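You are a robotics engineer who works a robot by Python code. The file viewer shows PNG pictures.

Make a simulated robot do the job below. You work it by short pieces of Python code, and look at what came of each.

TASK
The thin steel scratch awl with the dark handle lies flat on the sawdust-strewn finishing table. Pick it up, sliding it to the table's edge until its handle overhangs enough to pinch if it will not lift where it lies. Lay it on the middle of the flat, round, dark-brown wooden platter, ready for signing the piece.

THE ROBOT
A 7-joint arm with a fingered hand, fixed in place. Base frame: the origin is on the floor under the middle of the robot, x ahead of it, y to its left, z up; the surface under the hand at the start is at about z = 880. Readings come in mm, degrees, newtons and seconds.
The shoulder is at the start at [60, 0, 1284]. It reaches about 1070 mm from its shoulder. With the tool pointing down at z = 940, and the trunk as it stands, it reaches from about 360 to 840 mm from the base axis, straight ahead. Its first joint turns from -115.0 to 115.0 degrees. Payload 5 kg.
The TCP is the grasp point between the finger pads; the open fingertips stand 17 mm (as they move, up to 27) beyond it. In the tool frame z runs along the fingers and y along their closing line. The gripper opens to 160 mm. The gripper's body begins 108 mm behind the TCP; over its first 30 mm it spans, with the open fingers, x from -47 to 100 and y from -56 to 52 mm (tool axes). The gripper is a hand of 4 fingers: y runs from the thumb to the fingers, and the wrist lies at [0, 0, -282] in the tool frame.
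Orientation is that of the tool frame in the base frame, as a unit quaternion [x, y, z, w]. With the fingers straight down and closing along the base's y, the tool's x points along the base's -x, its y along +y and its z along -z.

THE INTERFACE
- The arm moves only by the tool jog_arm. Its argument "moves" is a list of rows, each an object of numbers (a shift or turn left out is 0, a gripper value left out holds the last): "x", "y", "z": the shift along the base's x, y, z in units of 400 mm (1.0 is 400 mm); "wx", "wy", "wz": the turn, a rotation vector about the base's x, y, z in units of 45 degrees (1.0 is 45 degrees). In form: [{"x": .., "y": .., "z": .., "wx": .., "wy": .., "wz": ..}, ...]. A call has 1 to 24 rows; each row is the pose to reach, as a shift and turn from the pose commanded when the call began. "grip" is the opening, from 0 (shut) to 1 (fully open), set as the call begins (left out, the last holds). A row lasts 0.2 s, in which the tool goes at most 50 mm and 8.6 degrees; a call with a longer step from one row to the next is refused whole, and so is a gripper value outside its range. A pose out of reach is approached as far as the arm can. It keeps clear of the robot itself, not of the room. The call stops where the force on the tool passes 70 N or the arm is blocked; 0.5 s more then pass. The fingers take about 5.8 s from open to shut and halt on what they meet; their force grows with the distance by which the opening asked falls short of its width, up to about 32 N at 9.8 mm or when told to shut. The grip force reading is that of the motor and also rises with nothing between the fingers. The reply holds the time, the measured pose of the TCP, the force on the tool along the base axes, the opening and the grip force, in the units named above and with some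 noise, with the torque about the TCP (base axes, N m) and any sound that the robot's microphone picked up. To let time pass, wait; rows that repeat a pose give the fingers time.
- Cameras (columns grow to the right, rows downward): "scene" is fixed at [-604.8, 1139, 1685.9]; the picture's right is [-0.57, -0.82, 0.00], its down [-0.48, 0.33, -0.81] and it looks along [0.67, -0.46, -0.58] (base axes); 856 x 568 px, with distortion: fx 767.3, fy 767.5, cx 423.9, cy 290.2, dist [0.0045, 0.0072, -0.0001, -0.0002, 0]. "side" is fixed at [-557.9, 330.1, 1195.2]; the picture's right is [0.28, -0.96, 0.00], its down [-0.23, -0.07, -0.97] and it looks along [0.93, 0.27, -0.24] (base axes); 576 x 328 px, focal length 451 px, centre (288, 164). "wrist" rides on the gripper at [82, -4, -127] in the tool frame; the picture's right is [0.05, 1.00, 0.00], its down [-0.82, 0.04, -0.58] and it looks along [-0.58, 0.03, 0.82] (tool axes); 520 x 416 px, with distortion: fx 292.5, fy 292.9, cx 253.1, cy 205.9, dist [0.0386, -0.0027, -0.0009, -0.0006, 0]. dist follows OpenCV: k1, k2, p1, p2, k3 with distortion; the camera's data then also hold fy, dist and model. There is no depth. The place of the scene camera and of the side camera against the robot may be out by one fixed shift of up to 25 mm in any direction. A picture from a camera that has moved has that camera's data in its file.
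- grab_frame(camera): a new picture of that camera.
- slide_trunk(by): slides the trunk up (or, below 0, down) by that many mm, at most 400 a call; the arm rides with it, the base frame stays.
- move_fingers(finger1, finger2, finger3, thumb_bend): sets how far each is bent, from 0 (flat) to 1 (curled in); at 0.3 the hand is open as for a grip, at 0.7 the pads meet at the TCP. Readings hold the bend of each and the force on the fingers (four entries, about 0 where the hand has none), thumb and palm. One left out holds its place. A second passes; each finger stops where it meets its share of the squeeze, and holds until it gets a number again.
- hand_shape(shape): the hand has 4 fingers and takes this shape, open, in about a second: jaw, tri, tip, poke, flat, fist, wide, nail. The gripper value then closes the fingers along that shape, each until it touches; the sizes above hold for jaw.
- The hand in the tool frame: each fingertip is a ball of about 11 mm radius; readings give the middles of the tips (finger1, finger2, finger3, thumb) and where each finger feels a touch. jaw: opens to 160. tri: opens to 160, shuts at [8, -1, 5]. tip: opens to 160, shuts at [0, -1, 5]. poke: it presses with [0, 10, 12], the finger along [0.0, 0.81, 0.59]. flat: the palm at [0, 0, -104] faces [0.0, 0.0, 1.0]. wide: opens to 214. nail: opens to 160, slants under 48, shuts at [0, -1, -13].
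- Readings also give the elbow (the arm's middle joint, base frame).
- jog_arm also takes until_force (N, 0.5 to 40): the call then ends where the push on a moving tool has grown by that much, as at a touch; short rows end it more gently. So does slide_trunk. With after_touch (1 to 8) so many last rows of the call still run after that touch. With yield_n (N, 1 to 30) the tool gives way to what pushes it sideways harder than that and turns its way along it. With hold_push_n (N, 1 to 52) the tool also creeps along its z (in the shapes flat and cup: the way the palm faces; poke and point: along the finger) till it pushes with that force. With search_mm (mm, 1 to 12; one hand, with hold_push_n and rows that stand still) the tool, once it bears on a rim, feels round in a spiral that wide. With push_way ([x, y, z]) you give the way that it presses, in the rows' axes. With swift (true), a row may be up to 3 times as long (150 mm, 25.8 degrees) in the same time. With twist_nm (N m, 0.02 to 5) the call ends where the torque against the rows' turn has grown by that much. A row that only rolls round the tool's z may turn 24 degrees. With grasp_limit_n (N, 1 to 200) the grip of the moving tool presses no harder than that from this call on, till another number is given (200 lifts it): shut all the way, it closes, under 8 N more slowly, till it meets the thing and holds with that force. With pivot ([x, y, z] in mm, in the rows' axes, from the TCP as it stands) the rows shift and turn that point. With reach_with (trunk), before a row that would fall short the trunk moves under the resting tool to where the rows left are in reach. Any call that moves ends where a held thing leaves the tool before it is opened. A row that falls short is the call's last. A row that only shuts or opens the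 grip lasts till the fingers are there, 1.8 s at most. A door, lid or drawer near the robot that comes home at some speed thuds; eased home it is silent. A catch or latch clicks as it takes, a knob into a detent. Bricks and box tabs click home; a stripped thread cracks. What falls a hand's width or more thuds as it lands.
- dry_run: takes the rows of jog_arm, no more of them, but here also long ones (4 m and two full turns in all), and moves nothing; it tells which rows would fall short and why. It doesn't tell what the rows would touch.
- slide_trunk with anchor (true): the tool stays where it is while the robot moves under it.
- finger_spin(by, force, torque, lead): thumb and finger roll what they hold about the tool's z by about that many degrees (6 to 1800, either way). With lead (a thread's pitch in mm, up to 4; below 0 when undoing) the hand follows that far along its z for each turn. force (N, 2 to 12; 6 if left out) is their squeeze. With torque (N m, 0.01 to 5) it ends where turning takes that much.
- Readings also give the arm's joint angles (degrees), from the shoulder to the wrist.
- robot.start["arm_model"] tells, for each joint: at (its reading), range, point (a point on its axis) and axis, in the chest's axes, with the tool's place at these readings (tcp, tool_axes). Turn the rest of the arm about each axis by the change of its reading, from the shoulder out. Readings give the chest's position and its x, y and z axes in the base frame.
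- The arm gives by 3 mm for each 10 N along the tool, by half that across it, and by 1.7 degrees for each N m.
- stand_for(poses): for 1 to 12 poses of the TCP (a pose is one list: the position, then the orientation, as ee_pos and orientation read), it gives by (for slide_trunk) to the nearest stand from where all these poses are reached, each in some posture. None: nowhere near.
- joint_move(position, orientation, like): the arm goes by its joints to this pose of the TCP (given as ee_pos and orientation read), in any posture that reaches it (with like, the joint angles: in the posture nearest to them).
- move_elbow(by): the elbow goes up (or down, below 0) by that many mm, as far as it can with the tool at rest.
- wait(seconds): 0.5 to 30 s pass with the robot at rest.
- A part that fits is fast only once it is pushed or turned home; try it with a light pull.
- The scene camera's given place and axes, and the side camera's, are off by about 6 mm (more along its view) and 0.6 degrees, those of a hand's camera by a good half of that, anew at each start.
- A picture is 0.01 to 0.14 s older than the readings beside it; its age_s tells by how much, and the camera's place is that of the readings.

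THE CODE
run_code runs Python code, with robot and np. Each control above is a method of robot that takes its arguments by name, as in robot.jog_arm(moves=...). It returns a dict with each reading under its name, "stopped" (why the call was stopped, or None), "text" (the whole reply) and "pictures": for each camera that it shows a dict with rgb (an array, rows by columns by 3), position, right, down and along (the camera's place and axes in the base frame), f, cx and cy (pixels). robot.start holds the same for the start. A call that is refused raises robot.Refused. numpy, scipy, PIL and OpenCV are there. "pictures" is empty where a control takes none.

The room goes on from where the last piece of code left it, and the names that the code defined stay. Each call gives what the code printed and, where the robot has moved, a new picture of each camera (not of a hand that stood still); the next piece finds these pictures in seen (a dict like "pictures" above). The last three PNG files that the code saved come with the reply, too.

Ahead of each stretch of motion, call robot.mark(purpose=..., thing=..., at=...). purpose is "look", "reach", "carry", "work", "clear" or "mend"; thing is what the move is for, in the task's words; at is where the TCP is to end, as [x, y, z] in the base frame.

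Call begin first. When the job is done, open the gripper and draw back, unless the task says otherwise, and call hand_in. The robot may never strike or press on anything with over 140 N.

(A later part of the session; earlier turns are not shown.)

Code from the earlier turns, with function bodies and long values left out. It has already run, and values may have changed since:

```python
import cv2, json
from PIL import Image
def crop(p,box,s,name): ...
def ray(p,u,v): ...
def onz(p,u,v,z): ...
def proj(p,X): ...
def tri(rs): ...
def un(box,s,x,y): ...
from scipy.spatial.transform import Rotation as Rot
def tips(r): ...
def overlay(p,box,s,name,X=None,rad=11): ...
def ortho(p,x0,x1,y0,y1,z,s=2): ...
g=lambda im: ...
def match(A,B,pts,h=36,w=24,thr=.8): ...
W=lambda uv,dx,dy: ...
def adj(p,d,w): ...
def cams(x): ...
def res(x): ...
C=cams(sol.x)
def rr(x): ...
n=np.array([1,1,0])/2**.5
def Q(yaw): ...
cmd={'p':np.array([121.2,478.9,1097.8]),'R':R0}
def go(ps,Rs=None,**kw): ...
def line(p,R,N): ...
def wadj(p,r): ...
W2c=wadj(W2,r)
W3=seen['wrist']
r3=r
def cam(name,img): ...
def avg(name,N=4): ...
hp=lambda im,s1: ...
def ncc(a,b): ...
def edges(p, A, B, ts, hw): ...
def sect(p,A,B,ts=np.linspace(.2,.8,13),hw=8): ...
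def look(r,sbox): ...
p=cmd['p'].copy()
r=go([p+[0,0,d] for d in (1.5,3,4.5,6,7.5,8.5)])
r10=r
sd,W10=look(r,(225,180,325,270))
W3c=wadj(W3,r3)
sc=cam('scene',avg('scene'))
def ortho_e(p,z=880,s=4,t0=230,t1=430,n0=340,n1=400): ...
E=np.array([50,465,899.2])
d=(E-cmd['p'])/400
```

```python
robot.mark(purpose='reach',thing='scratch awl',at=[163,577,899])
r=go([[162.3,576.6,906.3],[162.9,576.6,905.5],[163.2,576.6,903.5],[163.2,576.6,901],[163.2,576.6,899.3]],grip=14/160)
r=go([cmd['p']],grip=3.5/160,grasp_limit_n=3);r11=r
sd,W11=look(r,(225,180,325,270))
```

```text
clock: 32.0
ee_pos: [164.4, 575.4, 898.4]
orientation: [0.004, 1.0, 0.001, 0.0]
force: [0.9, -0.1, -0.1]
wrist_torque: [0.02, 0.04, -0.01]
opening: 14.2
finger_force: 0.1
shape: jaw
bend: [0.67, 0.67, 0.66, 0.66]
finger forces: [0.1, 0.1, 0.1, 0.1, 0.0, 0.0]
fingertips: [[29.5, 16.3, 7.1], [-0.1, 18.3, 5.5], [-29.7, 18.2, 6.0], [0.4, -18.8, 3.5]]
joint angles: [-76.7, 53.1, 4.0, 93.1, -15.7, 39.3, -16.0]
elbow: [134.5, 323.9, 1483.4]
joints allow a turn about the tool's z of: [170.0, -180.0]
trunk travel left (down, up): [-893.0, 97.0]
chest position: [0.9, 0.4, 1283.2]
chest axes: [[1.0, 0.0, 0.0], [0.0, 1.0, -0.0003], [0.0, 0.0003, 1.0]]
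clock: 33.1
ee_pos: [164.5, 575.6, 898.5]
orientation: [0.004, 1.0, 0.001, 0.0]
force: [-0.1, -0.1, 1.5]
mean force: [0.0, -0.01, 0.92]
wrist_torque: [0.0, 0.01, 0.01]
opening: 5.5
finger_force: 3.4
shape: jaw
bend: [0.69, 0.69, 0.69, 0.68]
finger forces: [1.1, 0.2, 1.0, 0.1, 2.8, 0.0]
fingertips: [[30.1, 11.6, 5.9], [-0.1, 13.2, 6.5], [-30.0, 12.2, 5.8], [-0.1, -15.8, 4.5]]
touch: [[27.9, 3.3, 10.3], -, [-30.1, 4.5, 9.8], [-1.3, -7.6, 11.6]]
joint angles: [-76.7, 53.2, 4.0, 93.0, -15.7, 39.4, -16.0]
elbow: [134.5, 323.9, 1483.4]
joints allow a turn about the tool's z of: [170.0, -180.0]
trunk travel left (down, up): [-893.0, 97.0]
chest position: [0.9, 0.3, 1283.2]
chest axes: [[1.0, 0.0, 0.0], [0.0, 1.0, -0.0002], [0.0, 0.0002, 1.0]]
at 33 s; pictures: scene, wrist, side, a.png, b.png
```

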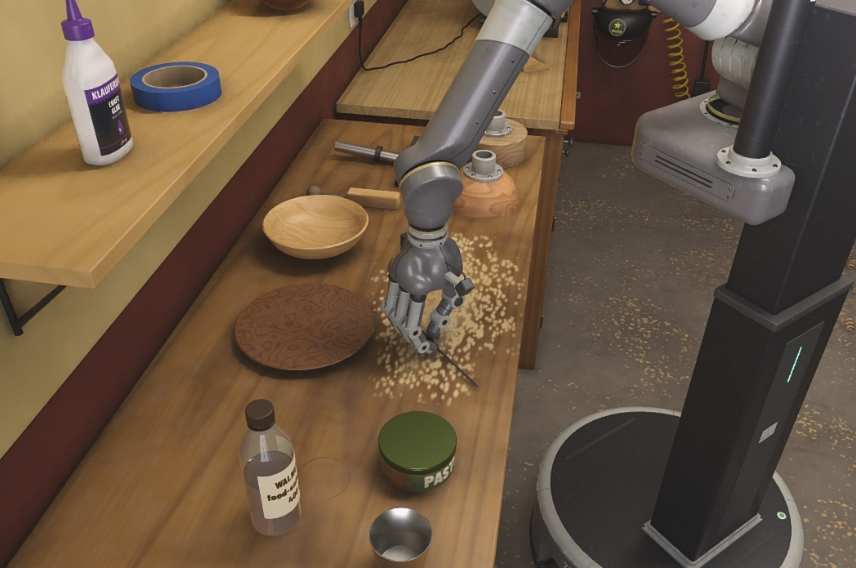

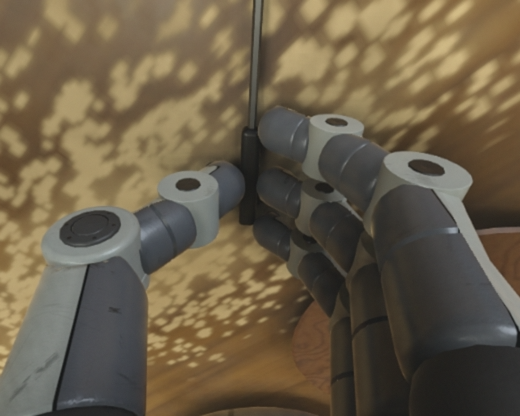

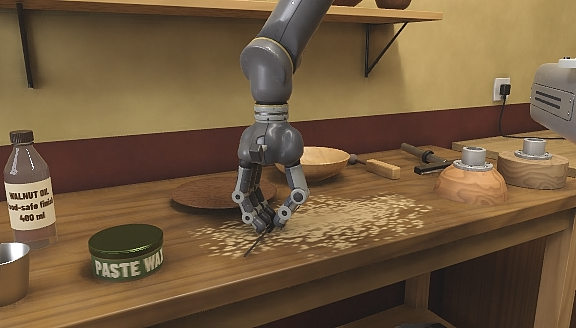

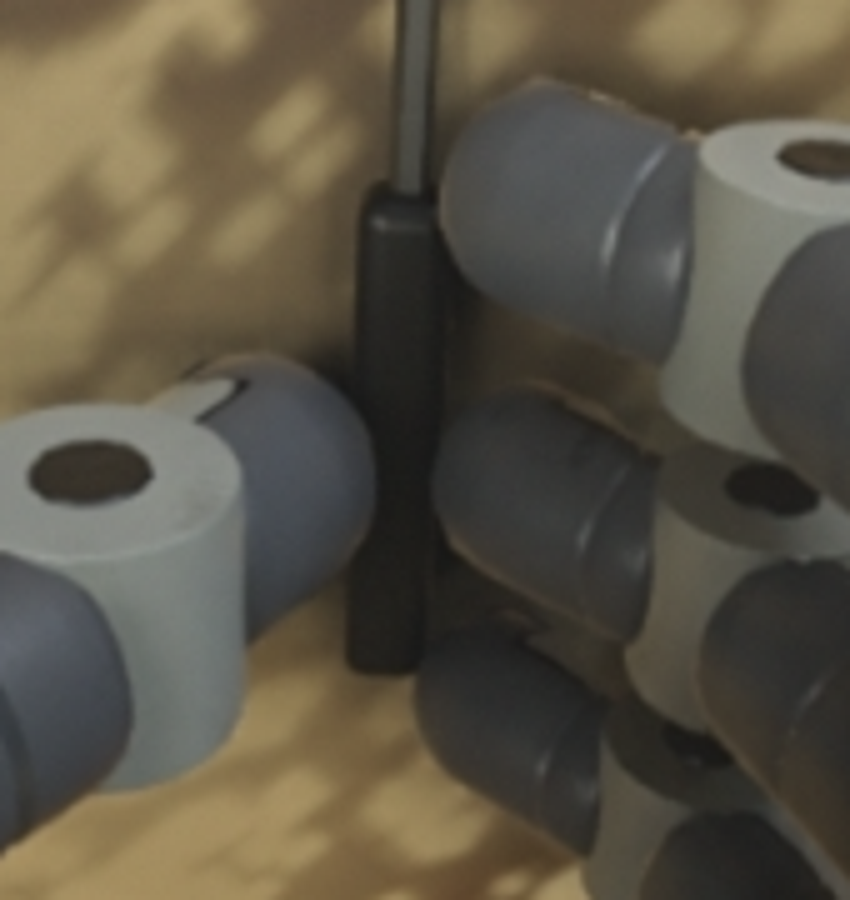

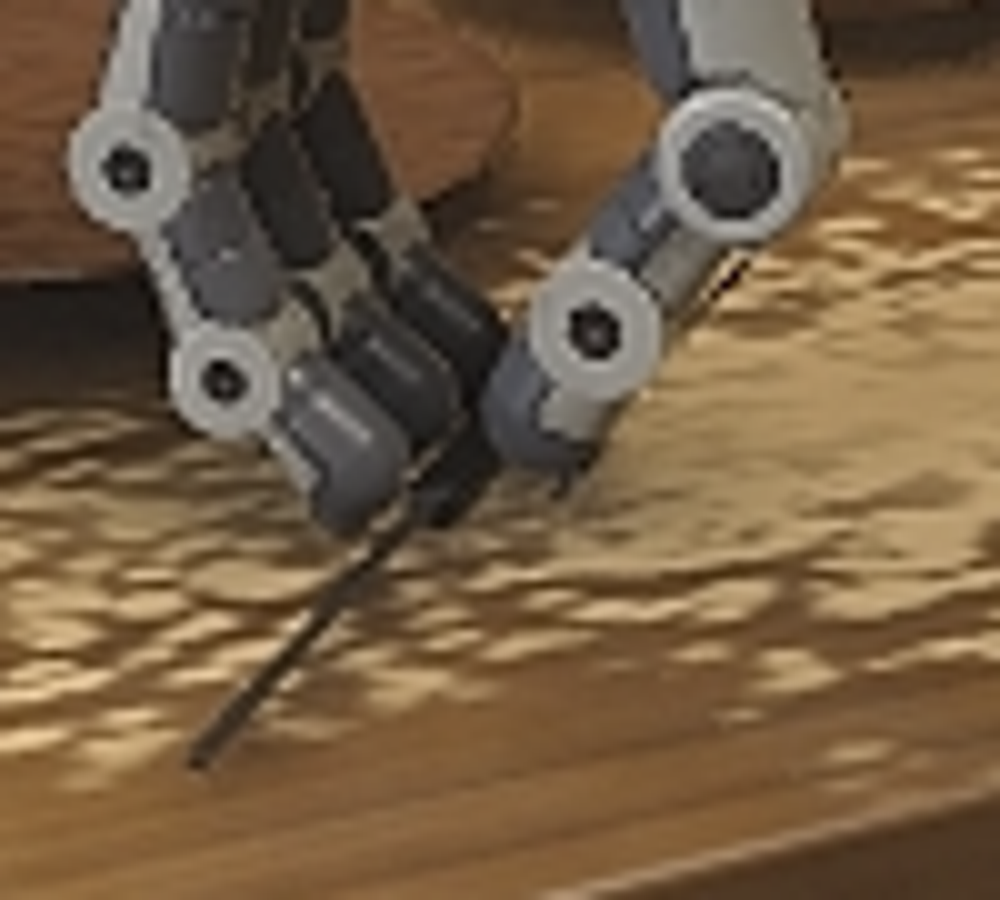

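```python
tt=np.array([-1,1,0])/2**.5
NT=lambda a,b,z: a*n+b*tt+[0,0,z]
cmd['p']=np.array([164,576,898.4])
Re=Rot.from_quat(Q(-135))
robot.mark(purpose='work',thing='scratch awl',at=NT(367,292,898).round().tolist())
r=go(*line(NT(396,292,898.4),Re,24));r12=r
sd,W12=look(r,(250,190,350,290))
```

```text
clock: 38.1
ee_pos: [72.3, 487.3, 898.6]
orientation: [0.924, 0.383, 0.001, -0.001]
force: [1.0, 0.1, 3.4]
wrist_torque: [0.02, 0.04, 0.02]
opening: 5.1
finger_force: 2.9
shape: jaw
bend: [0.69, 0.69, 0.69, 0.68]
finger forces: [1.4, 0.5, 1.9, 0.0, 3.9, 0.0]
fingertips: [[30.1, 11.6, 5.9], [-0.1, 13.2, 6.5], [-30.7, 13.2, 6.5], [0.0, -14.5, 4.0]]
touch: [[27.8, 4.3, 10.2], [-0.3, 4.2, 9.9], [-30.3, 4.0, 10.4], [-1.3, -7.4, 11.7]]
joint angles: [-102.3, 46.5, -16.1, 112.8, 21.7, 28.2, 102.2]
elbow: [6.1, 300.9, 1524.5]
joints allow a turn about the tool's z of: [10.0, -340.0]
trunk travel left (down, up): [-893.0, 97.0]
chest position: [-0.1, -0.2, 1284.9]
chest axes: [[1.0, 0.0, 0.0], [0.0, 1.0, -0.0001], [0.0, 0.0001, 1.0]]
at 38 s; pictures: scene, wrist, side, a.png, b.png
```

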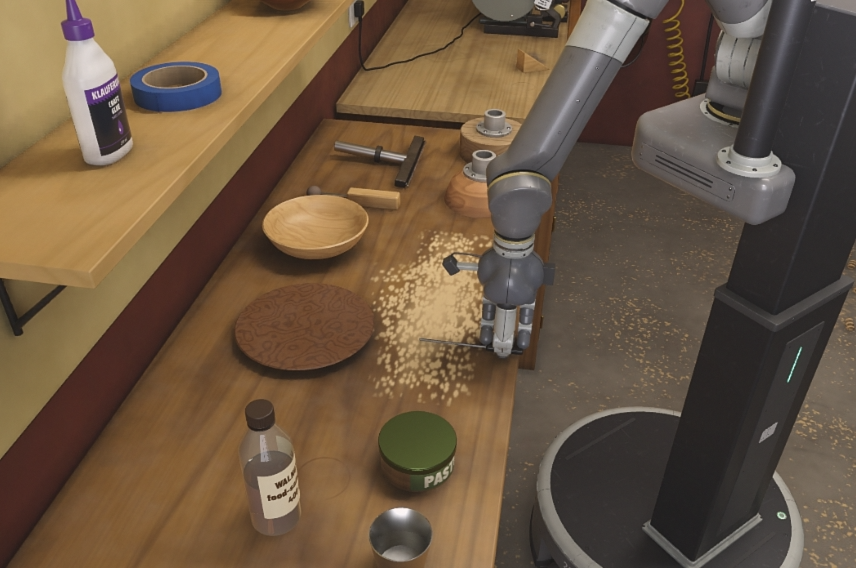

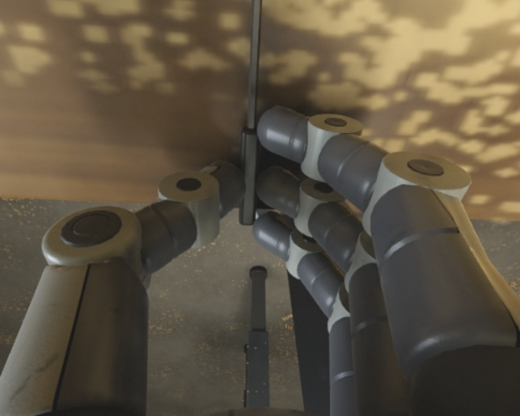

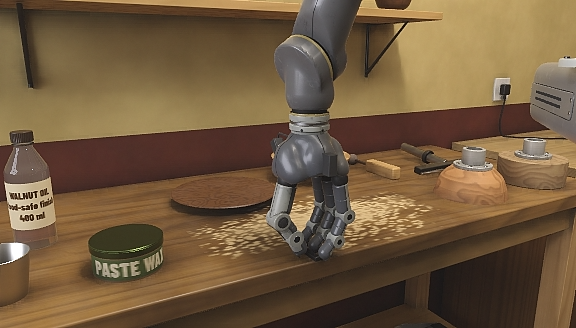

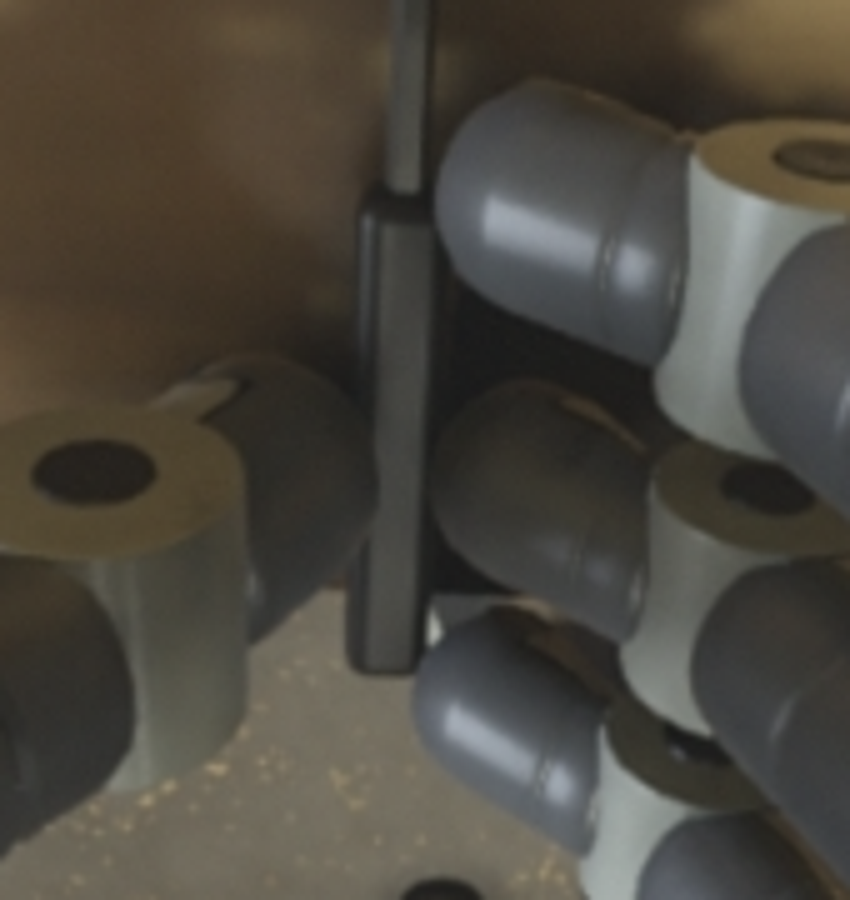

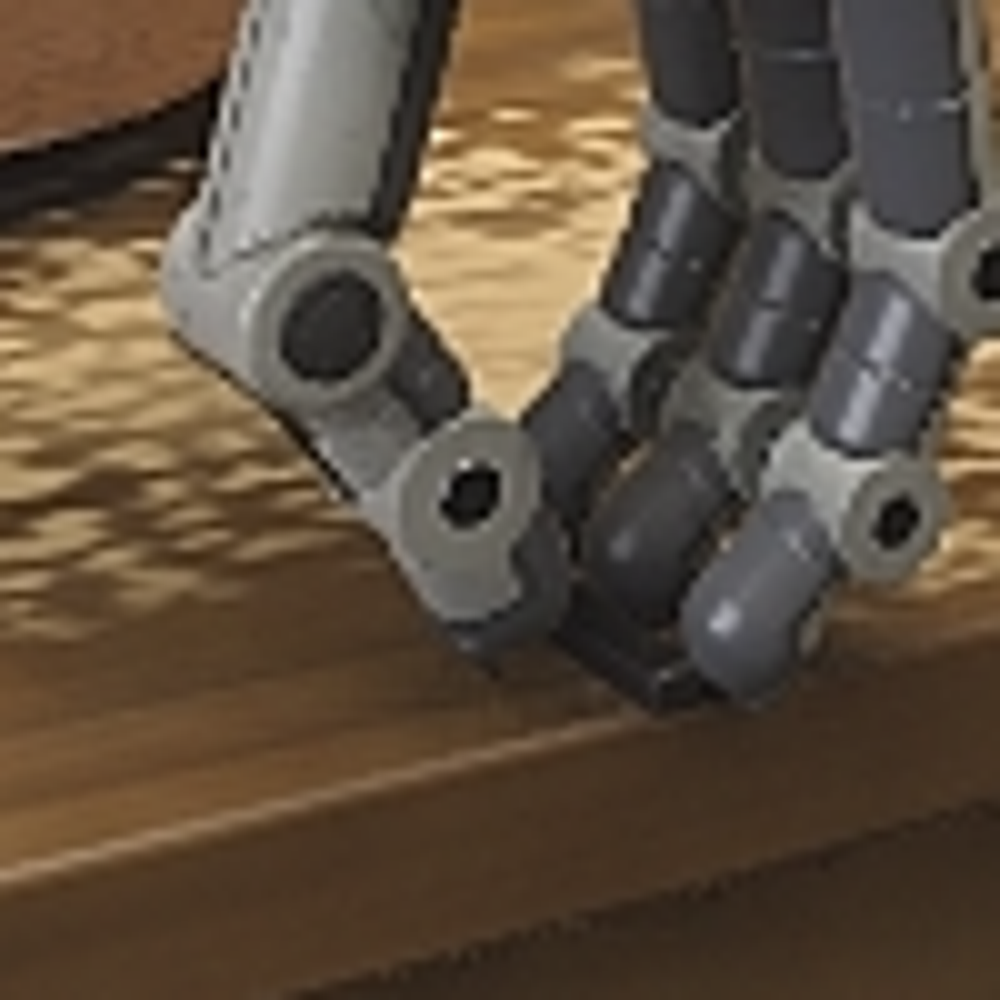

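```python
nt=lambda X: np.array([X@n,X@tt,X[2]])
print('tcp',nt(np.array(r12['ee_pos'])))
print('butt',nt(onz(W12,*un((170,90),5,383,673),888)),'neck',nt(onz(W12,*un((170,90),5,405,195),886)))
G=g(W12['rgb'])
print('edge',[nt(onz(W12,*uv,879)) for uv in[un((170,90),5,325,587),un((170,90),5,470,596),(20,198.5)]])
Image.fromarray(ortho_e(W12,t0=190,t1=420)).save('a.png')
def dry(ps,Rs=None):
    Rs=Rs or [cmd['R']]*len(ps)
    return robot.dry_run(moves=[dict(zip(['x','y','z','wx','wy','wz'],[float(v) for v in(*((np.array(p)-cmd['p'])/400),*(np.degrees((R*cmd['R'].inv()).as_rotvec())/45))])) for p,R in zip(ps,Rs)])['text']
print(dry([NT(367,292,898),NT(352,292,925),NT(352,292,890),NT(352,292,930),[245,676,930],[245,676,915]]))
```

```text
tcp [395.7 293.4 898.6]
butt [365.2 294.9 888. ] neck [423.7 295.1 886. ]
edge [array([371.1, 302.4, 879. ]), array([370.7, 284.6, 879. ]), array([370. , 428.6, 879. ])]
every row is in reach
fingertips at the last pose, as now bent (base frame): [[274.0, 689.0, 910.0], [254.0, 667.0, 910.0], [232.0, 646.0, 909.0], [234.0, 687.0, 912.0]]
at 38 s; pictures: scene, wrist, side, a.png
```

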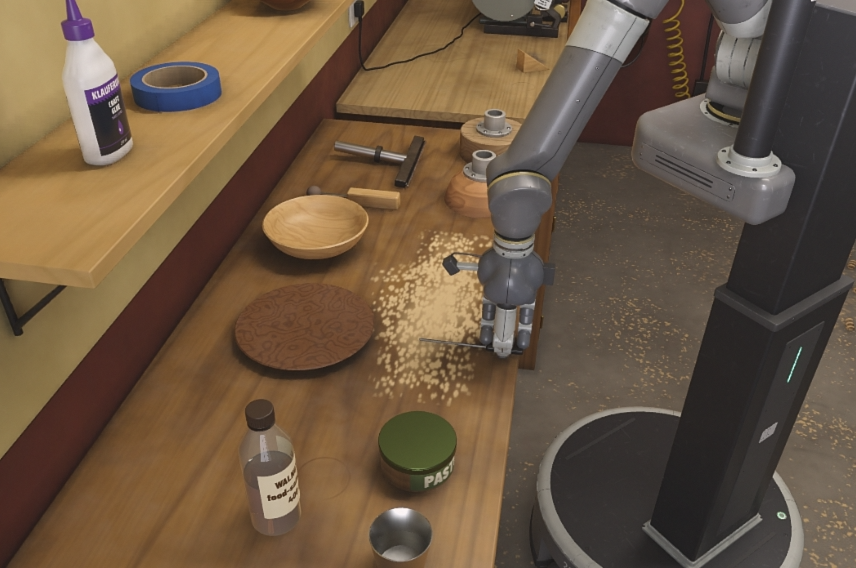

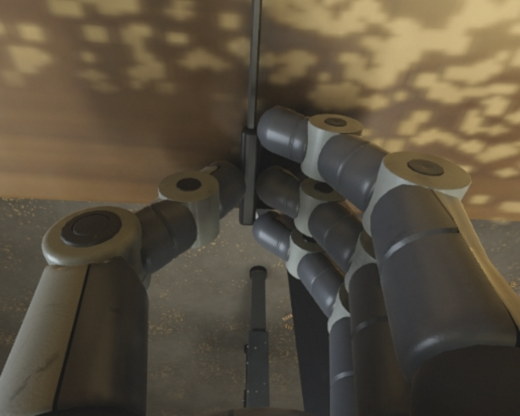

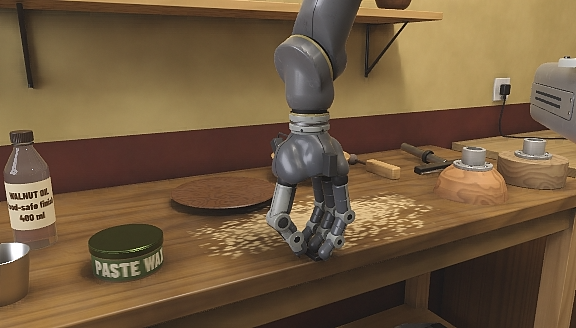

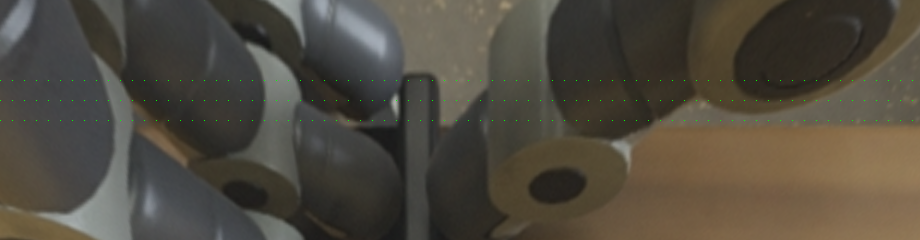

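```python
robot.mark(purpose='work',thing='scratch awl',at=NT(372,292,898).round().tolist())
r=go(*line(NT(372,292,898.6),Re,6));r13=r
sd,W13=look(r,(260,195,360,295))
G=g(W13['rgb']);print(G[205:235,247].astype(int))
```

```text
clock: 39.7
ee_pos: [55.7, 469.9, 899.1]
orientation: [0.923, 0.384, 0.001, 0.0]
force: [0.1, 0.3, 0.5]
wrist_torque: [0.06, 0.03, -0.02]
opening: 5.1
finger_force: 2.9
shape: jaw
bend: [0.69, 0.69, 0.69, 0.68]
finger forces: [1.1, 0.3, 1.0, 0.1, 2.5, 0.0]
fingertips: [[30.1, 11.6, 5.9], [-0.1, 13.2, 6.5], [-30.7, 13.2, 6.5], [0.0, -14.5, 4.0]]
touch: [[28.5, 4.0, 10.4], -, [-30.5, 3.8, 10.3], [0.1, -5.9, 9.3]]
joint angles: [-102.2, 44.8, -13.3, 116.1, 19.3, 25.1, 107.1]
elbow: [8.6, 294.3, 1530.9]
joints allow a turn about the tool's z of: [10.0, -350.0]
trunk travel left (down, up): [-893.0, 97.0]
chest position: [-0.1, 0.0, 1284.9]
chest axes: [[1.0, 0.0, 0.0], [0.0, 1.0, -0.0003], [0.0, 0.0003, 1.0]]
[ 67  68  68  68  67  67  67  66  66  67  66  65  64  64  64  63  64  63
  56  53  83  98  99 100 100 101 100 101 100  99]
at 40 s; pictures: scene, wrist, side, a.png, b.png
```

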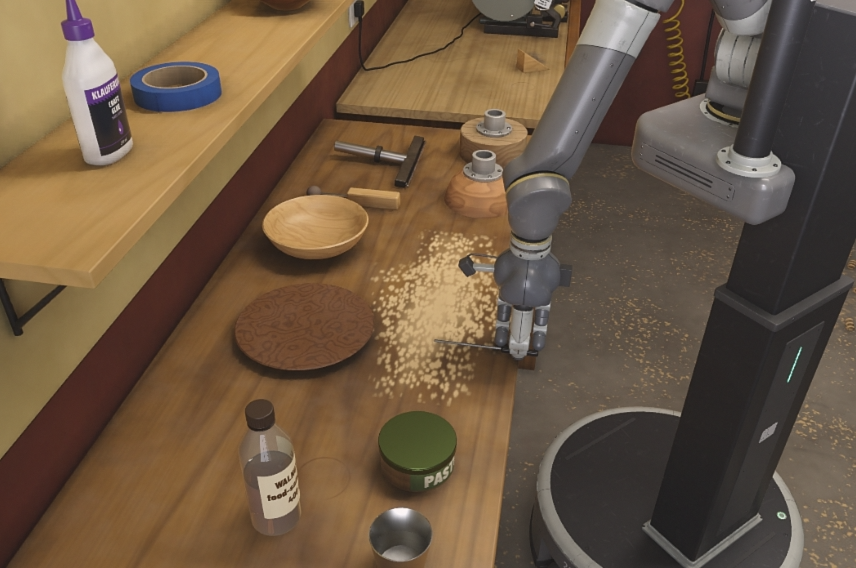

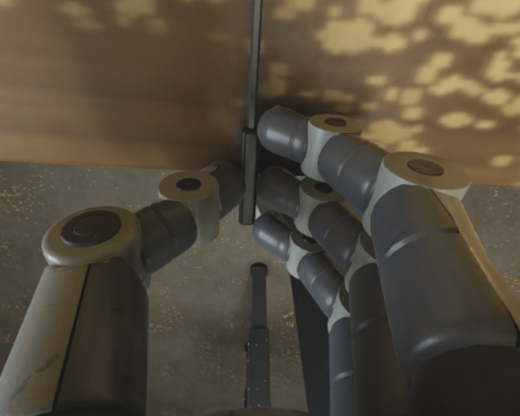

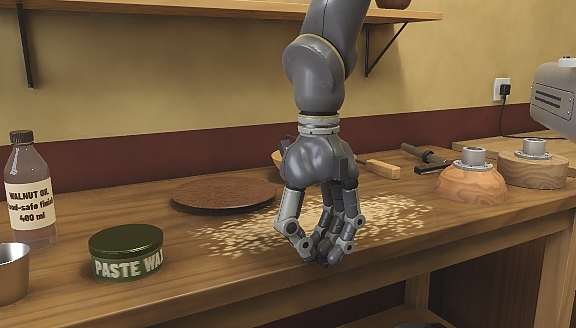

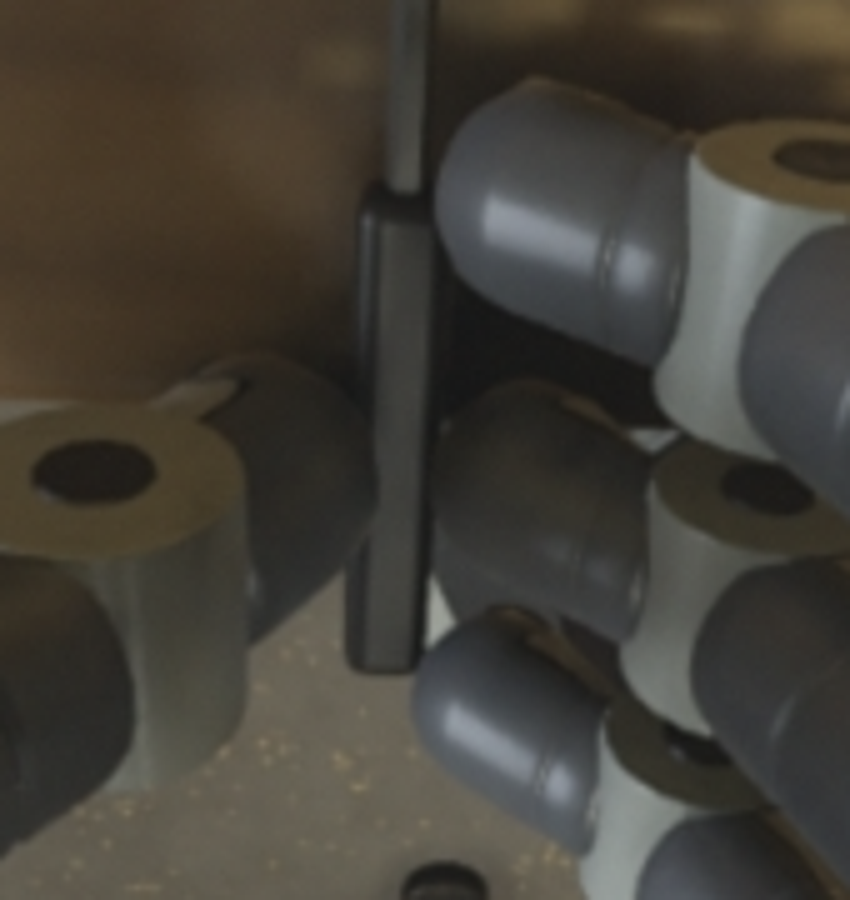

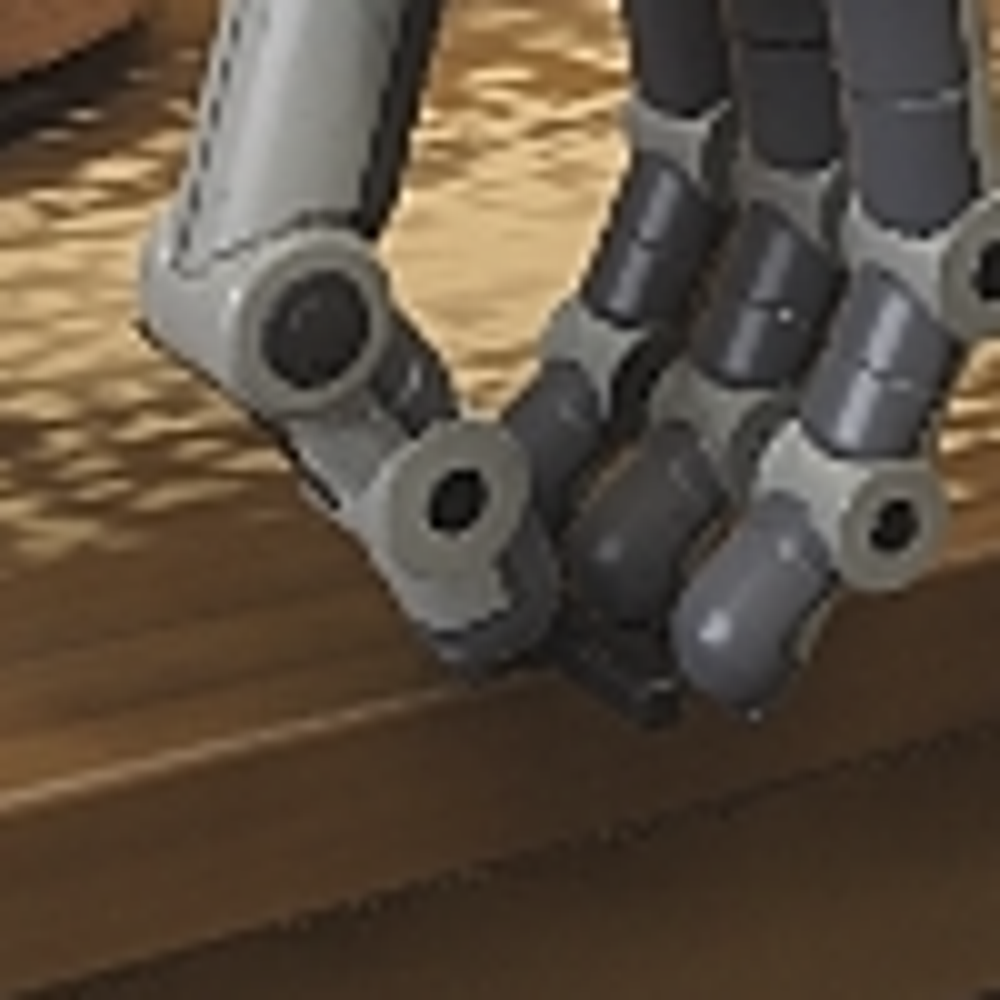

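```python
robot.mark(purpose='reach',thing='scratch awl',at=NT(355,292,890).round().tolist())
r=go([NT(372,292,z) for z in(898.6,898.8,899.5,902)]+[NT(370,292,907),NT(365,292,912),NT(359,292,915),NT(355,292,916)],grip=30/160)
r=robot.hand_shape(shape='tip');print(r['text']);r14=r
sd,W14=look(r,(260,195,360,295))
```

```text
clock: 42.6
ee_pos: [43.9, 458.4, 915.7]
orientation: [0.923, 0.384, 0.001, 0.0]
force: [-0.1, 0.9, -0.6]
wrist_torque: [0.05, 0.01, 0.01]
opening: 29.8
finger_force: 0.0
shape: jaw
bend: [0.62, 0.63, 0.62, 0.63]
finger forces: [0.0, 0.0, 0.0, 0.0, 0.1, 0.0]
fingertips: [[30.9, 25.3, 6.3], [0.3, 26.3, 6.4], [-30.6, 26.8, 5.9], [0.2, -27.8, 3.8]]
joint angles: [-102.7, 41.6, -12.1, 118.7, 15.5, 25.0, 111.8]
elbow: [5.1, 277.7, 1547.4]
joints allow a turn about the tool's z of: [10.0, -350.0]
trunk travel left (down, up): [-893.0, 97.0]
chest position: [-0.0, 0.1, 1284.6]
chest axes: [[1.0, 0.0, -0.0001], [0.0, 1.0, -0.0003], [0.0001, 0.0003, 1.0]]
clock: 43.5
ee_pos: [43.8, 458.4, 915.8]
orientation: [0.923, 0.384, 0.001, 0.0]
force: [-0.2, 0.2, -0.4]
wrist_torque: [-0.03, -0.04, -0.02]
opening: 159.8
finger_force: 0.1
shape: tip
bend: [0.1, 0.31, 0.11, 0.31]
finger forces: [0.1, 0.0, 0.1, 0.0, 0.1, 0.1]
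fingertips: [[29.9, 114.9, -6.6], [0.0, 89.2, 6.8], [-29.9, 113.7, -6.0], [1.0, -88.3, 6.2]]
joint angles: [-102.7, 41.6, -12.1, 118.7, 15.5, 25.0, 111.7]
elbow: [5.1, 277.7, 1547.4]
trunk travel left (down, up): [-893.0, 97.0]
chest position: [-0.1, 0.0, 1284.6]
chest axes: [[1.0, 0.0, 0.0], [0.0, 1.0, -0.0003], [0.0, 0.0003, 1.0]]
at 43 s; pictures: scene, wrist, side, a.png, b.png
```

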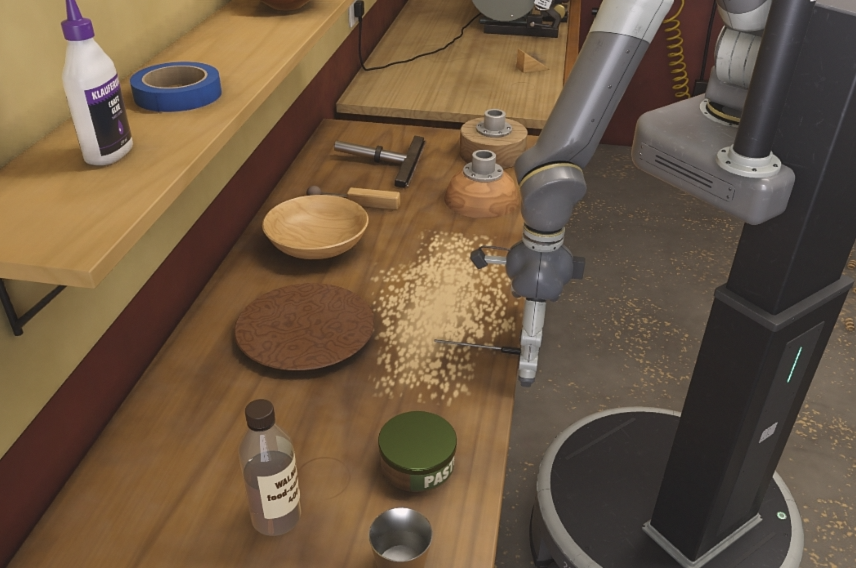

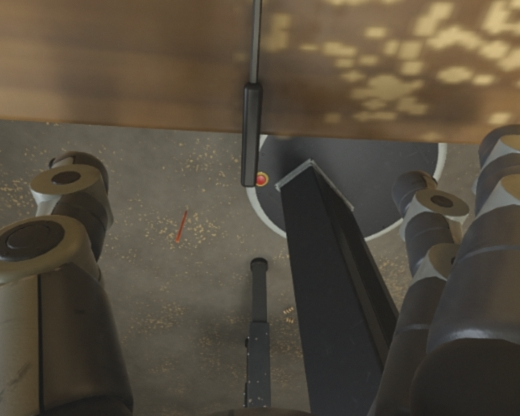

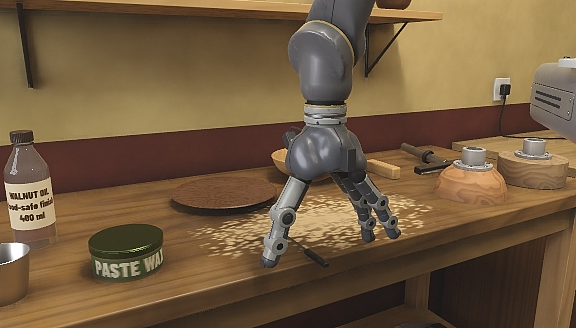

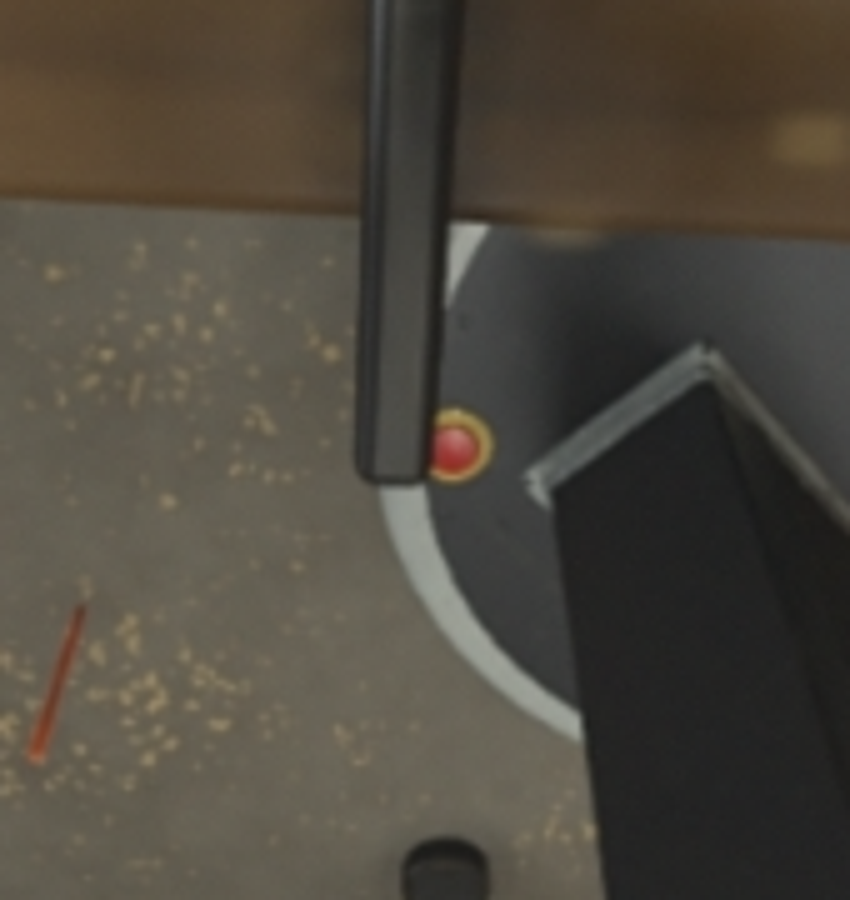

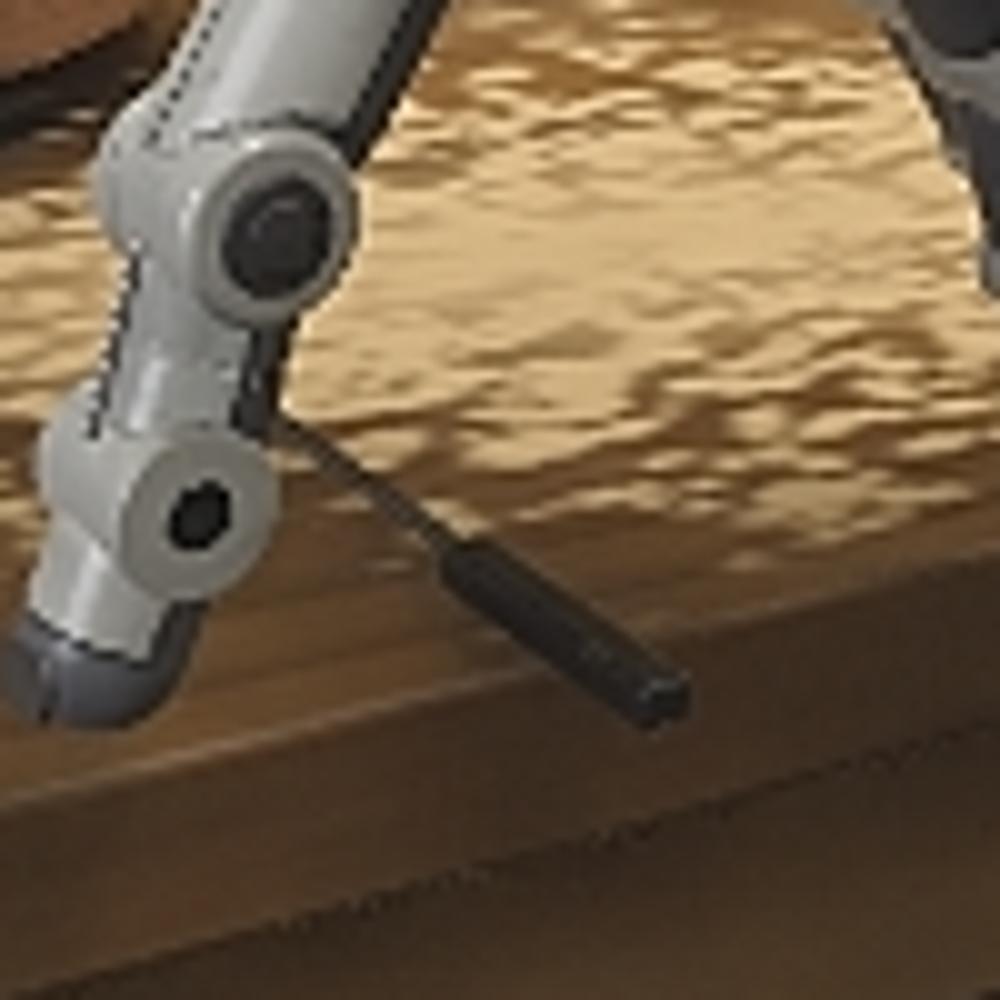

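```python
bt=onz(W14,*un((170,90),5,393,484),888);nk=onz(W14,253.8,84.5,885.5)
ed=[nt(onz(W14,*un((170,90),5,*q),879))[0] for q in[(10,200),(350,217),(470,223),(890,243)]]
print(nt(bt),nt(nk),ed,nt(np.array(r14['ee_pos'])))
th=np.interp(355,[bt@n,nk@n],[bt@tt,nk@tt])
tc=th-(np.array(r14['ee_pos'])@tt-292);print(th,tc);assert abs(tc-293)<3 and min(ed)>368
Rt=Rot.from_rotvec(-n*np.radians(4))*Re
print(dry([NT(355,tc,904),NT(355,tc,892),NT(355,tc,935)],[Rt]*3))
r=go(*line(NT(355,tc,903),Rt,24),grip=20/160,grasp_limit_n=12);r15=r
sd,W15=look(r,(260,195,360,295))
print([nt(x) for x in tips(r)])
```

```text
[340.  294.8 888. ] [398.3 294.7 885.5] [np.float64(369.71693479074764), np.float64(370.1360705417312), np.float64(370.23982739535404), np.float64(370.53574167711537)] [355.1 293.2 915.8]
294.7800512421997 293.61357976225713
every row is in reach
fingertips at the last pose, as now bent (base frame): [[145.0, 399.0, 951.0], [106.0, 396.0, 935.0], [102.0, 358.0, 949.0], [-20.0, 522.0, 923.0]]
clock: 51.2
ee_pos: [42.3, 460.4, 903.8]
orientation: [0.923, 0.383, 0.016, 0.033]
force: [-0.3, 0.3, -0.1]
wrist_torque: [0.02, 0.02, 0.01]
opening: 20.8
finger_force: 0.0
shape: tip
bend: [0.01, 0.65, 0.01, 0.65]
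finger forces: [0.0, 0.0, 0.0, 0.0, 0.1, 0.0]
fingertips: [[30.4, 124.7, -14.4], [-0.4, 19.8, 5.8], [-29.8, 124.8, -15.0], [0.5, -22.7, 3.9]]
joint angles: [-102.3, 44.1, -9.8, 115.3, 2.5, 28.1, 124.0]
elbow: [2.6, 288.6, 1536.1]
joints allow a turn about the tool's z of: [10.0, -350.0]
trunk travel left (down, up): [-893.0, 97.0]
chest position: [-0.4, 0.1, 1283.9]
chest axes: [[1.0, 0.0, 0.0002], [0.0, 1.0, -0.0003], [-0.0002, 0.0003, 1.0]]
[array([385.9, 172.4, 927.4]), array([355.1, 275.5, 899.5]), array([325.7, 172.2, 927.8]), array([356. , 318. , 898.3])]
at 51 s; pictures: scene, wrist, side, a.png, b.png
```

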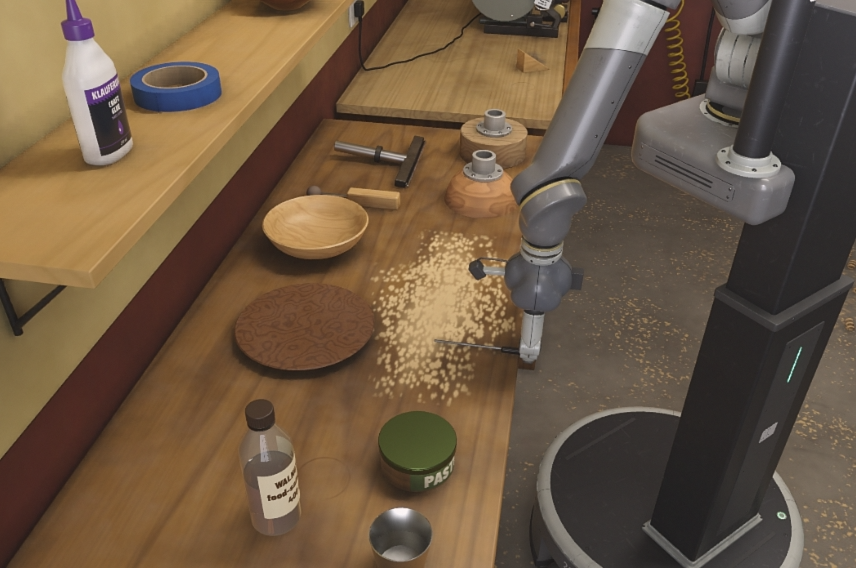

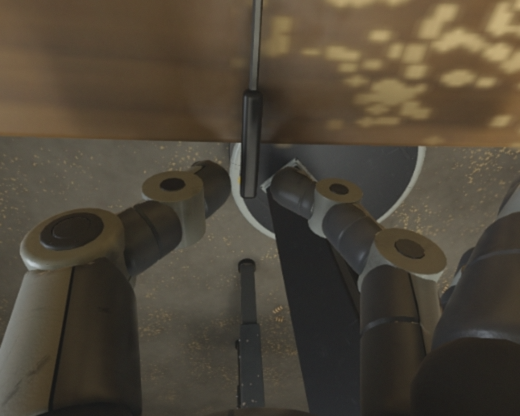

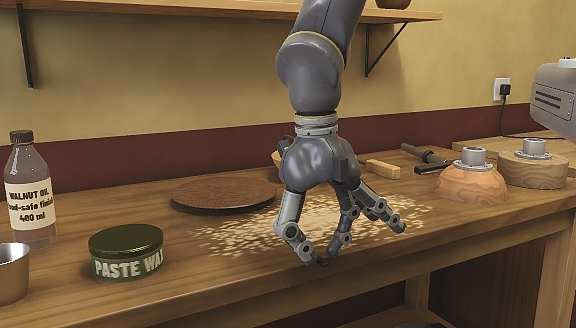

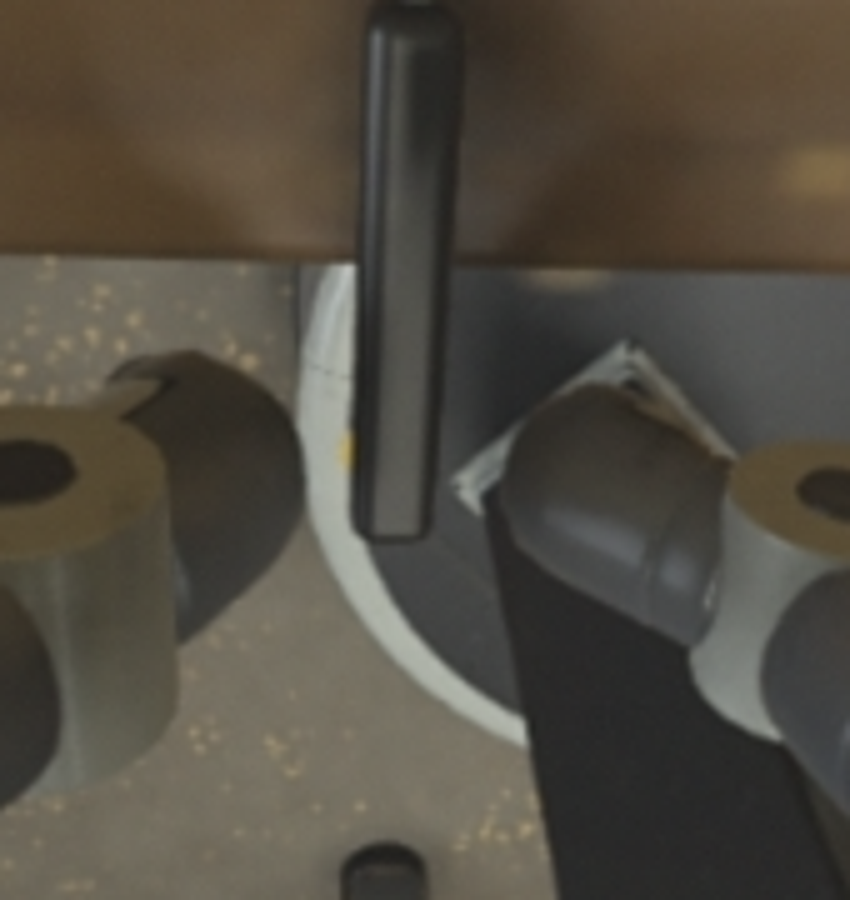

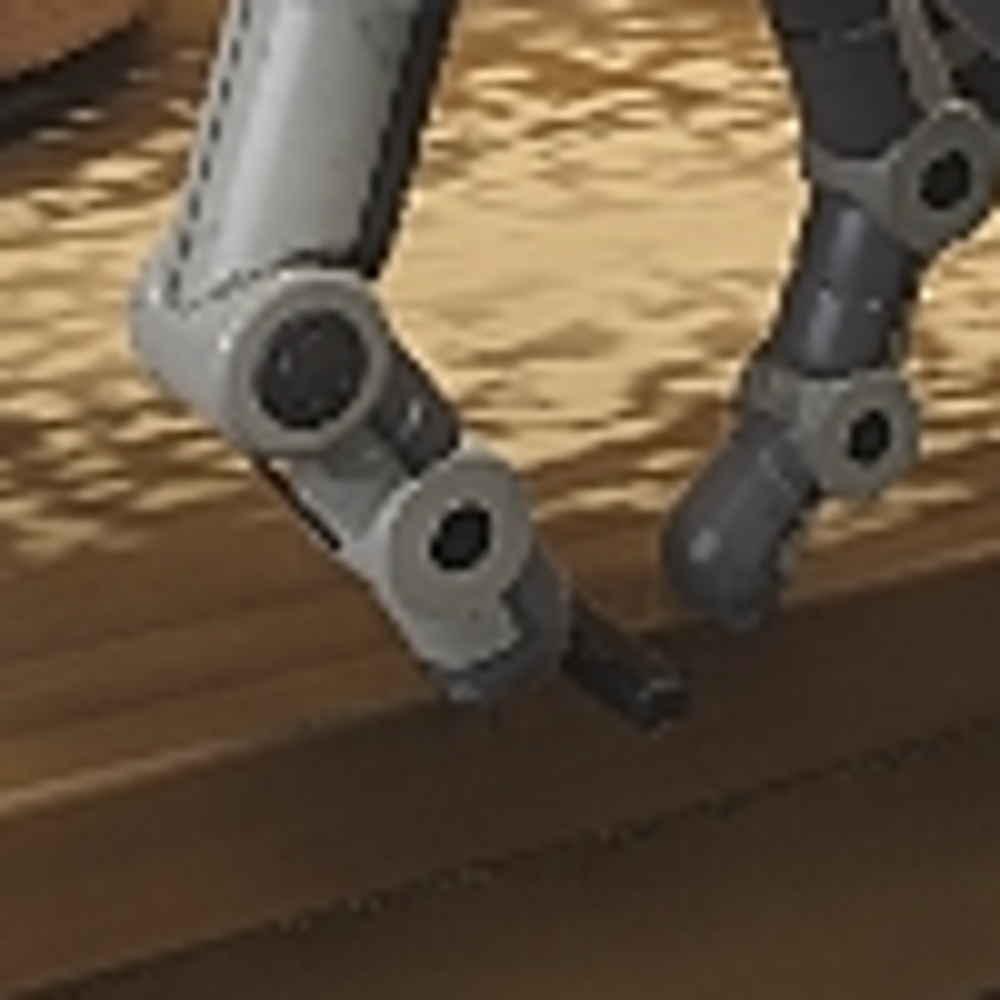

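```python
r=go(*line(cmd['p']-0.7*tt+[0,0,-12.8],Rt,6),until_force=3)
if not r['stopped']:
    print([nt(x) for x in tips(r)])
    r=go([cmd['p']],grip=0,grasp_limit_n=12)
r16=r
sd,W16=look(r,(260,195,360,295))
print([nt(x) for x in tips(r)])
```

```text
clock: 52.7
ee_pos: [42.5, 458.0, 892.0]
orientation: [0.923, 0.384, 0.016, 0.033]
force: [0.3, -0.1, 0.0]
wrist_torque: [0.0, 0.03, -0.01]
opening: 20.8
finger_force: 0.0
shape: tip
bend: [0.01, 0.65, 0.01, 0.65]
finger forces: [0.0, 0.0, 0.1, 0.0, 0.1, 0.1]
fingertips: [[30.4, 124.7, -14.4], [-0.4, 19.8, 5.8], [-29.8, 124.8, -15.0], [0.5, -22.7, 3.9]]
joint angles: [-102.1, 45.6, -9.4, 115.0, 3.2, 26.7, 124.1]
elbow: [-0.2, 299.4, 1526.1]
joints allow a turn about the tool's z of: [20.0, -350.0]
trunk travel left (down, up): [-893.0, 97.0]
chest position: [-0.3, 0.1, 1283.9]
chest axes: [[1.0, 0.0, 0.0001], [0.0, 1.0, -0.0003], [-0.0001, 0.0003, 1.0]]
[array([384.6, 170.6, 915.6]), array([353.6, 273.6, 887.7]), array([324.4, 170.3, 916. ]), array([354.4, 316.2, 886.5])]
clock: 54.2
ee_pos: [42.5, 457.7, 891.8]
orientation: [0.923, 0.384, 0.015, 0.034]
force: [0.7, -0.6, -0.1]
mean force: [0.12, -0.28, 0.08]
wrist_torque: [0.01, 0.0, -0.02]
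opening: 6.0
finger_force: 12.0
shape: tip
bend: [0.15, 0.7, 0.13, 0.68]
finger forces: [0.0, 10.4, 0.0, 0.0, 10.3, 0.0]
fingertips: [[30.8, 108.6, -2.4], [-0.6, 12.0, 6.4], [-29.4, 112.7, -3.8], [-0.3, -16.4, 4.0]]
touch: [-, [0.0, 3.8, 5.1], -, [0.7, -6.9, 3.8]]
joint angles: [-102.1, 45.6, -9.4, 115.1, 3.2, 26.6, 124.1]
elbow: [-0.2, 299.4, 1526.1]
joints allow a turn about the tool's z of: [20.0, -350.0]
trunk travel left (down, up): [-893.0, 97.0]
chest position: [-0.2, 0.1, 1283.9]
chest axes: [[1.0, 0.0, 0.0], [0.0, 1.0, -0.0003], [0.0, 0.0003, 1.0]]
[array([384.8, 185.6, 902.3]), array([353.1, 281.1, 886.3]), array([324.6, 181.4, 903.9]), array([353.4, 309.6, 886.6])]
at 54 s; pictures: scene, wrist, side, a.png, b.png
```

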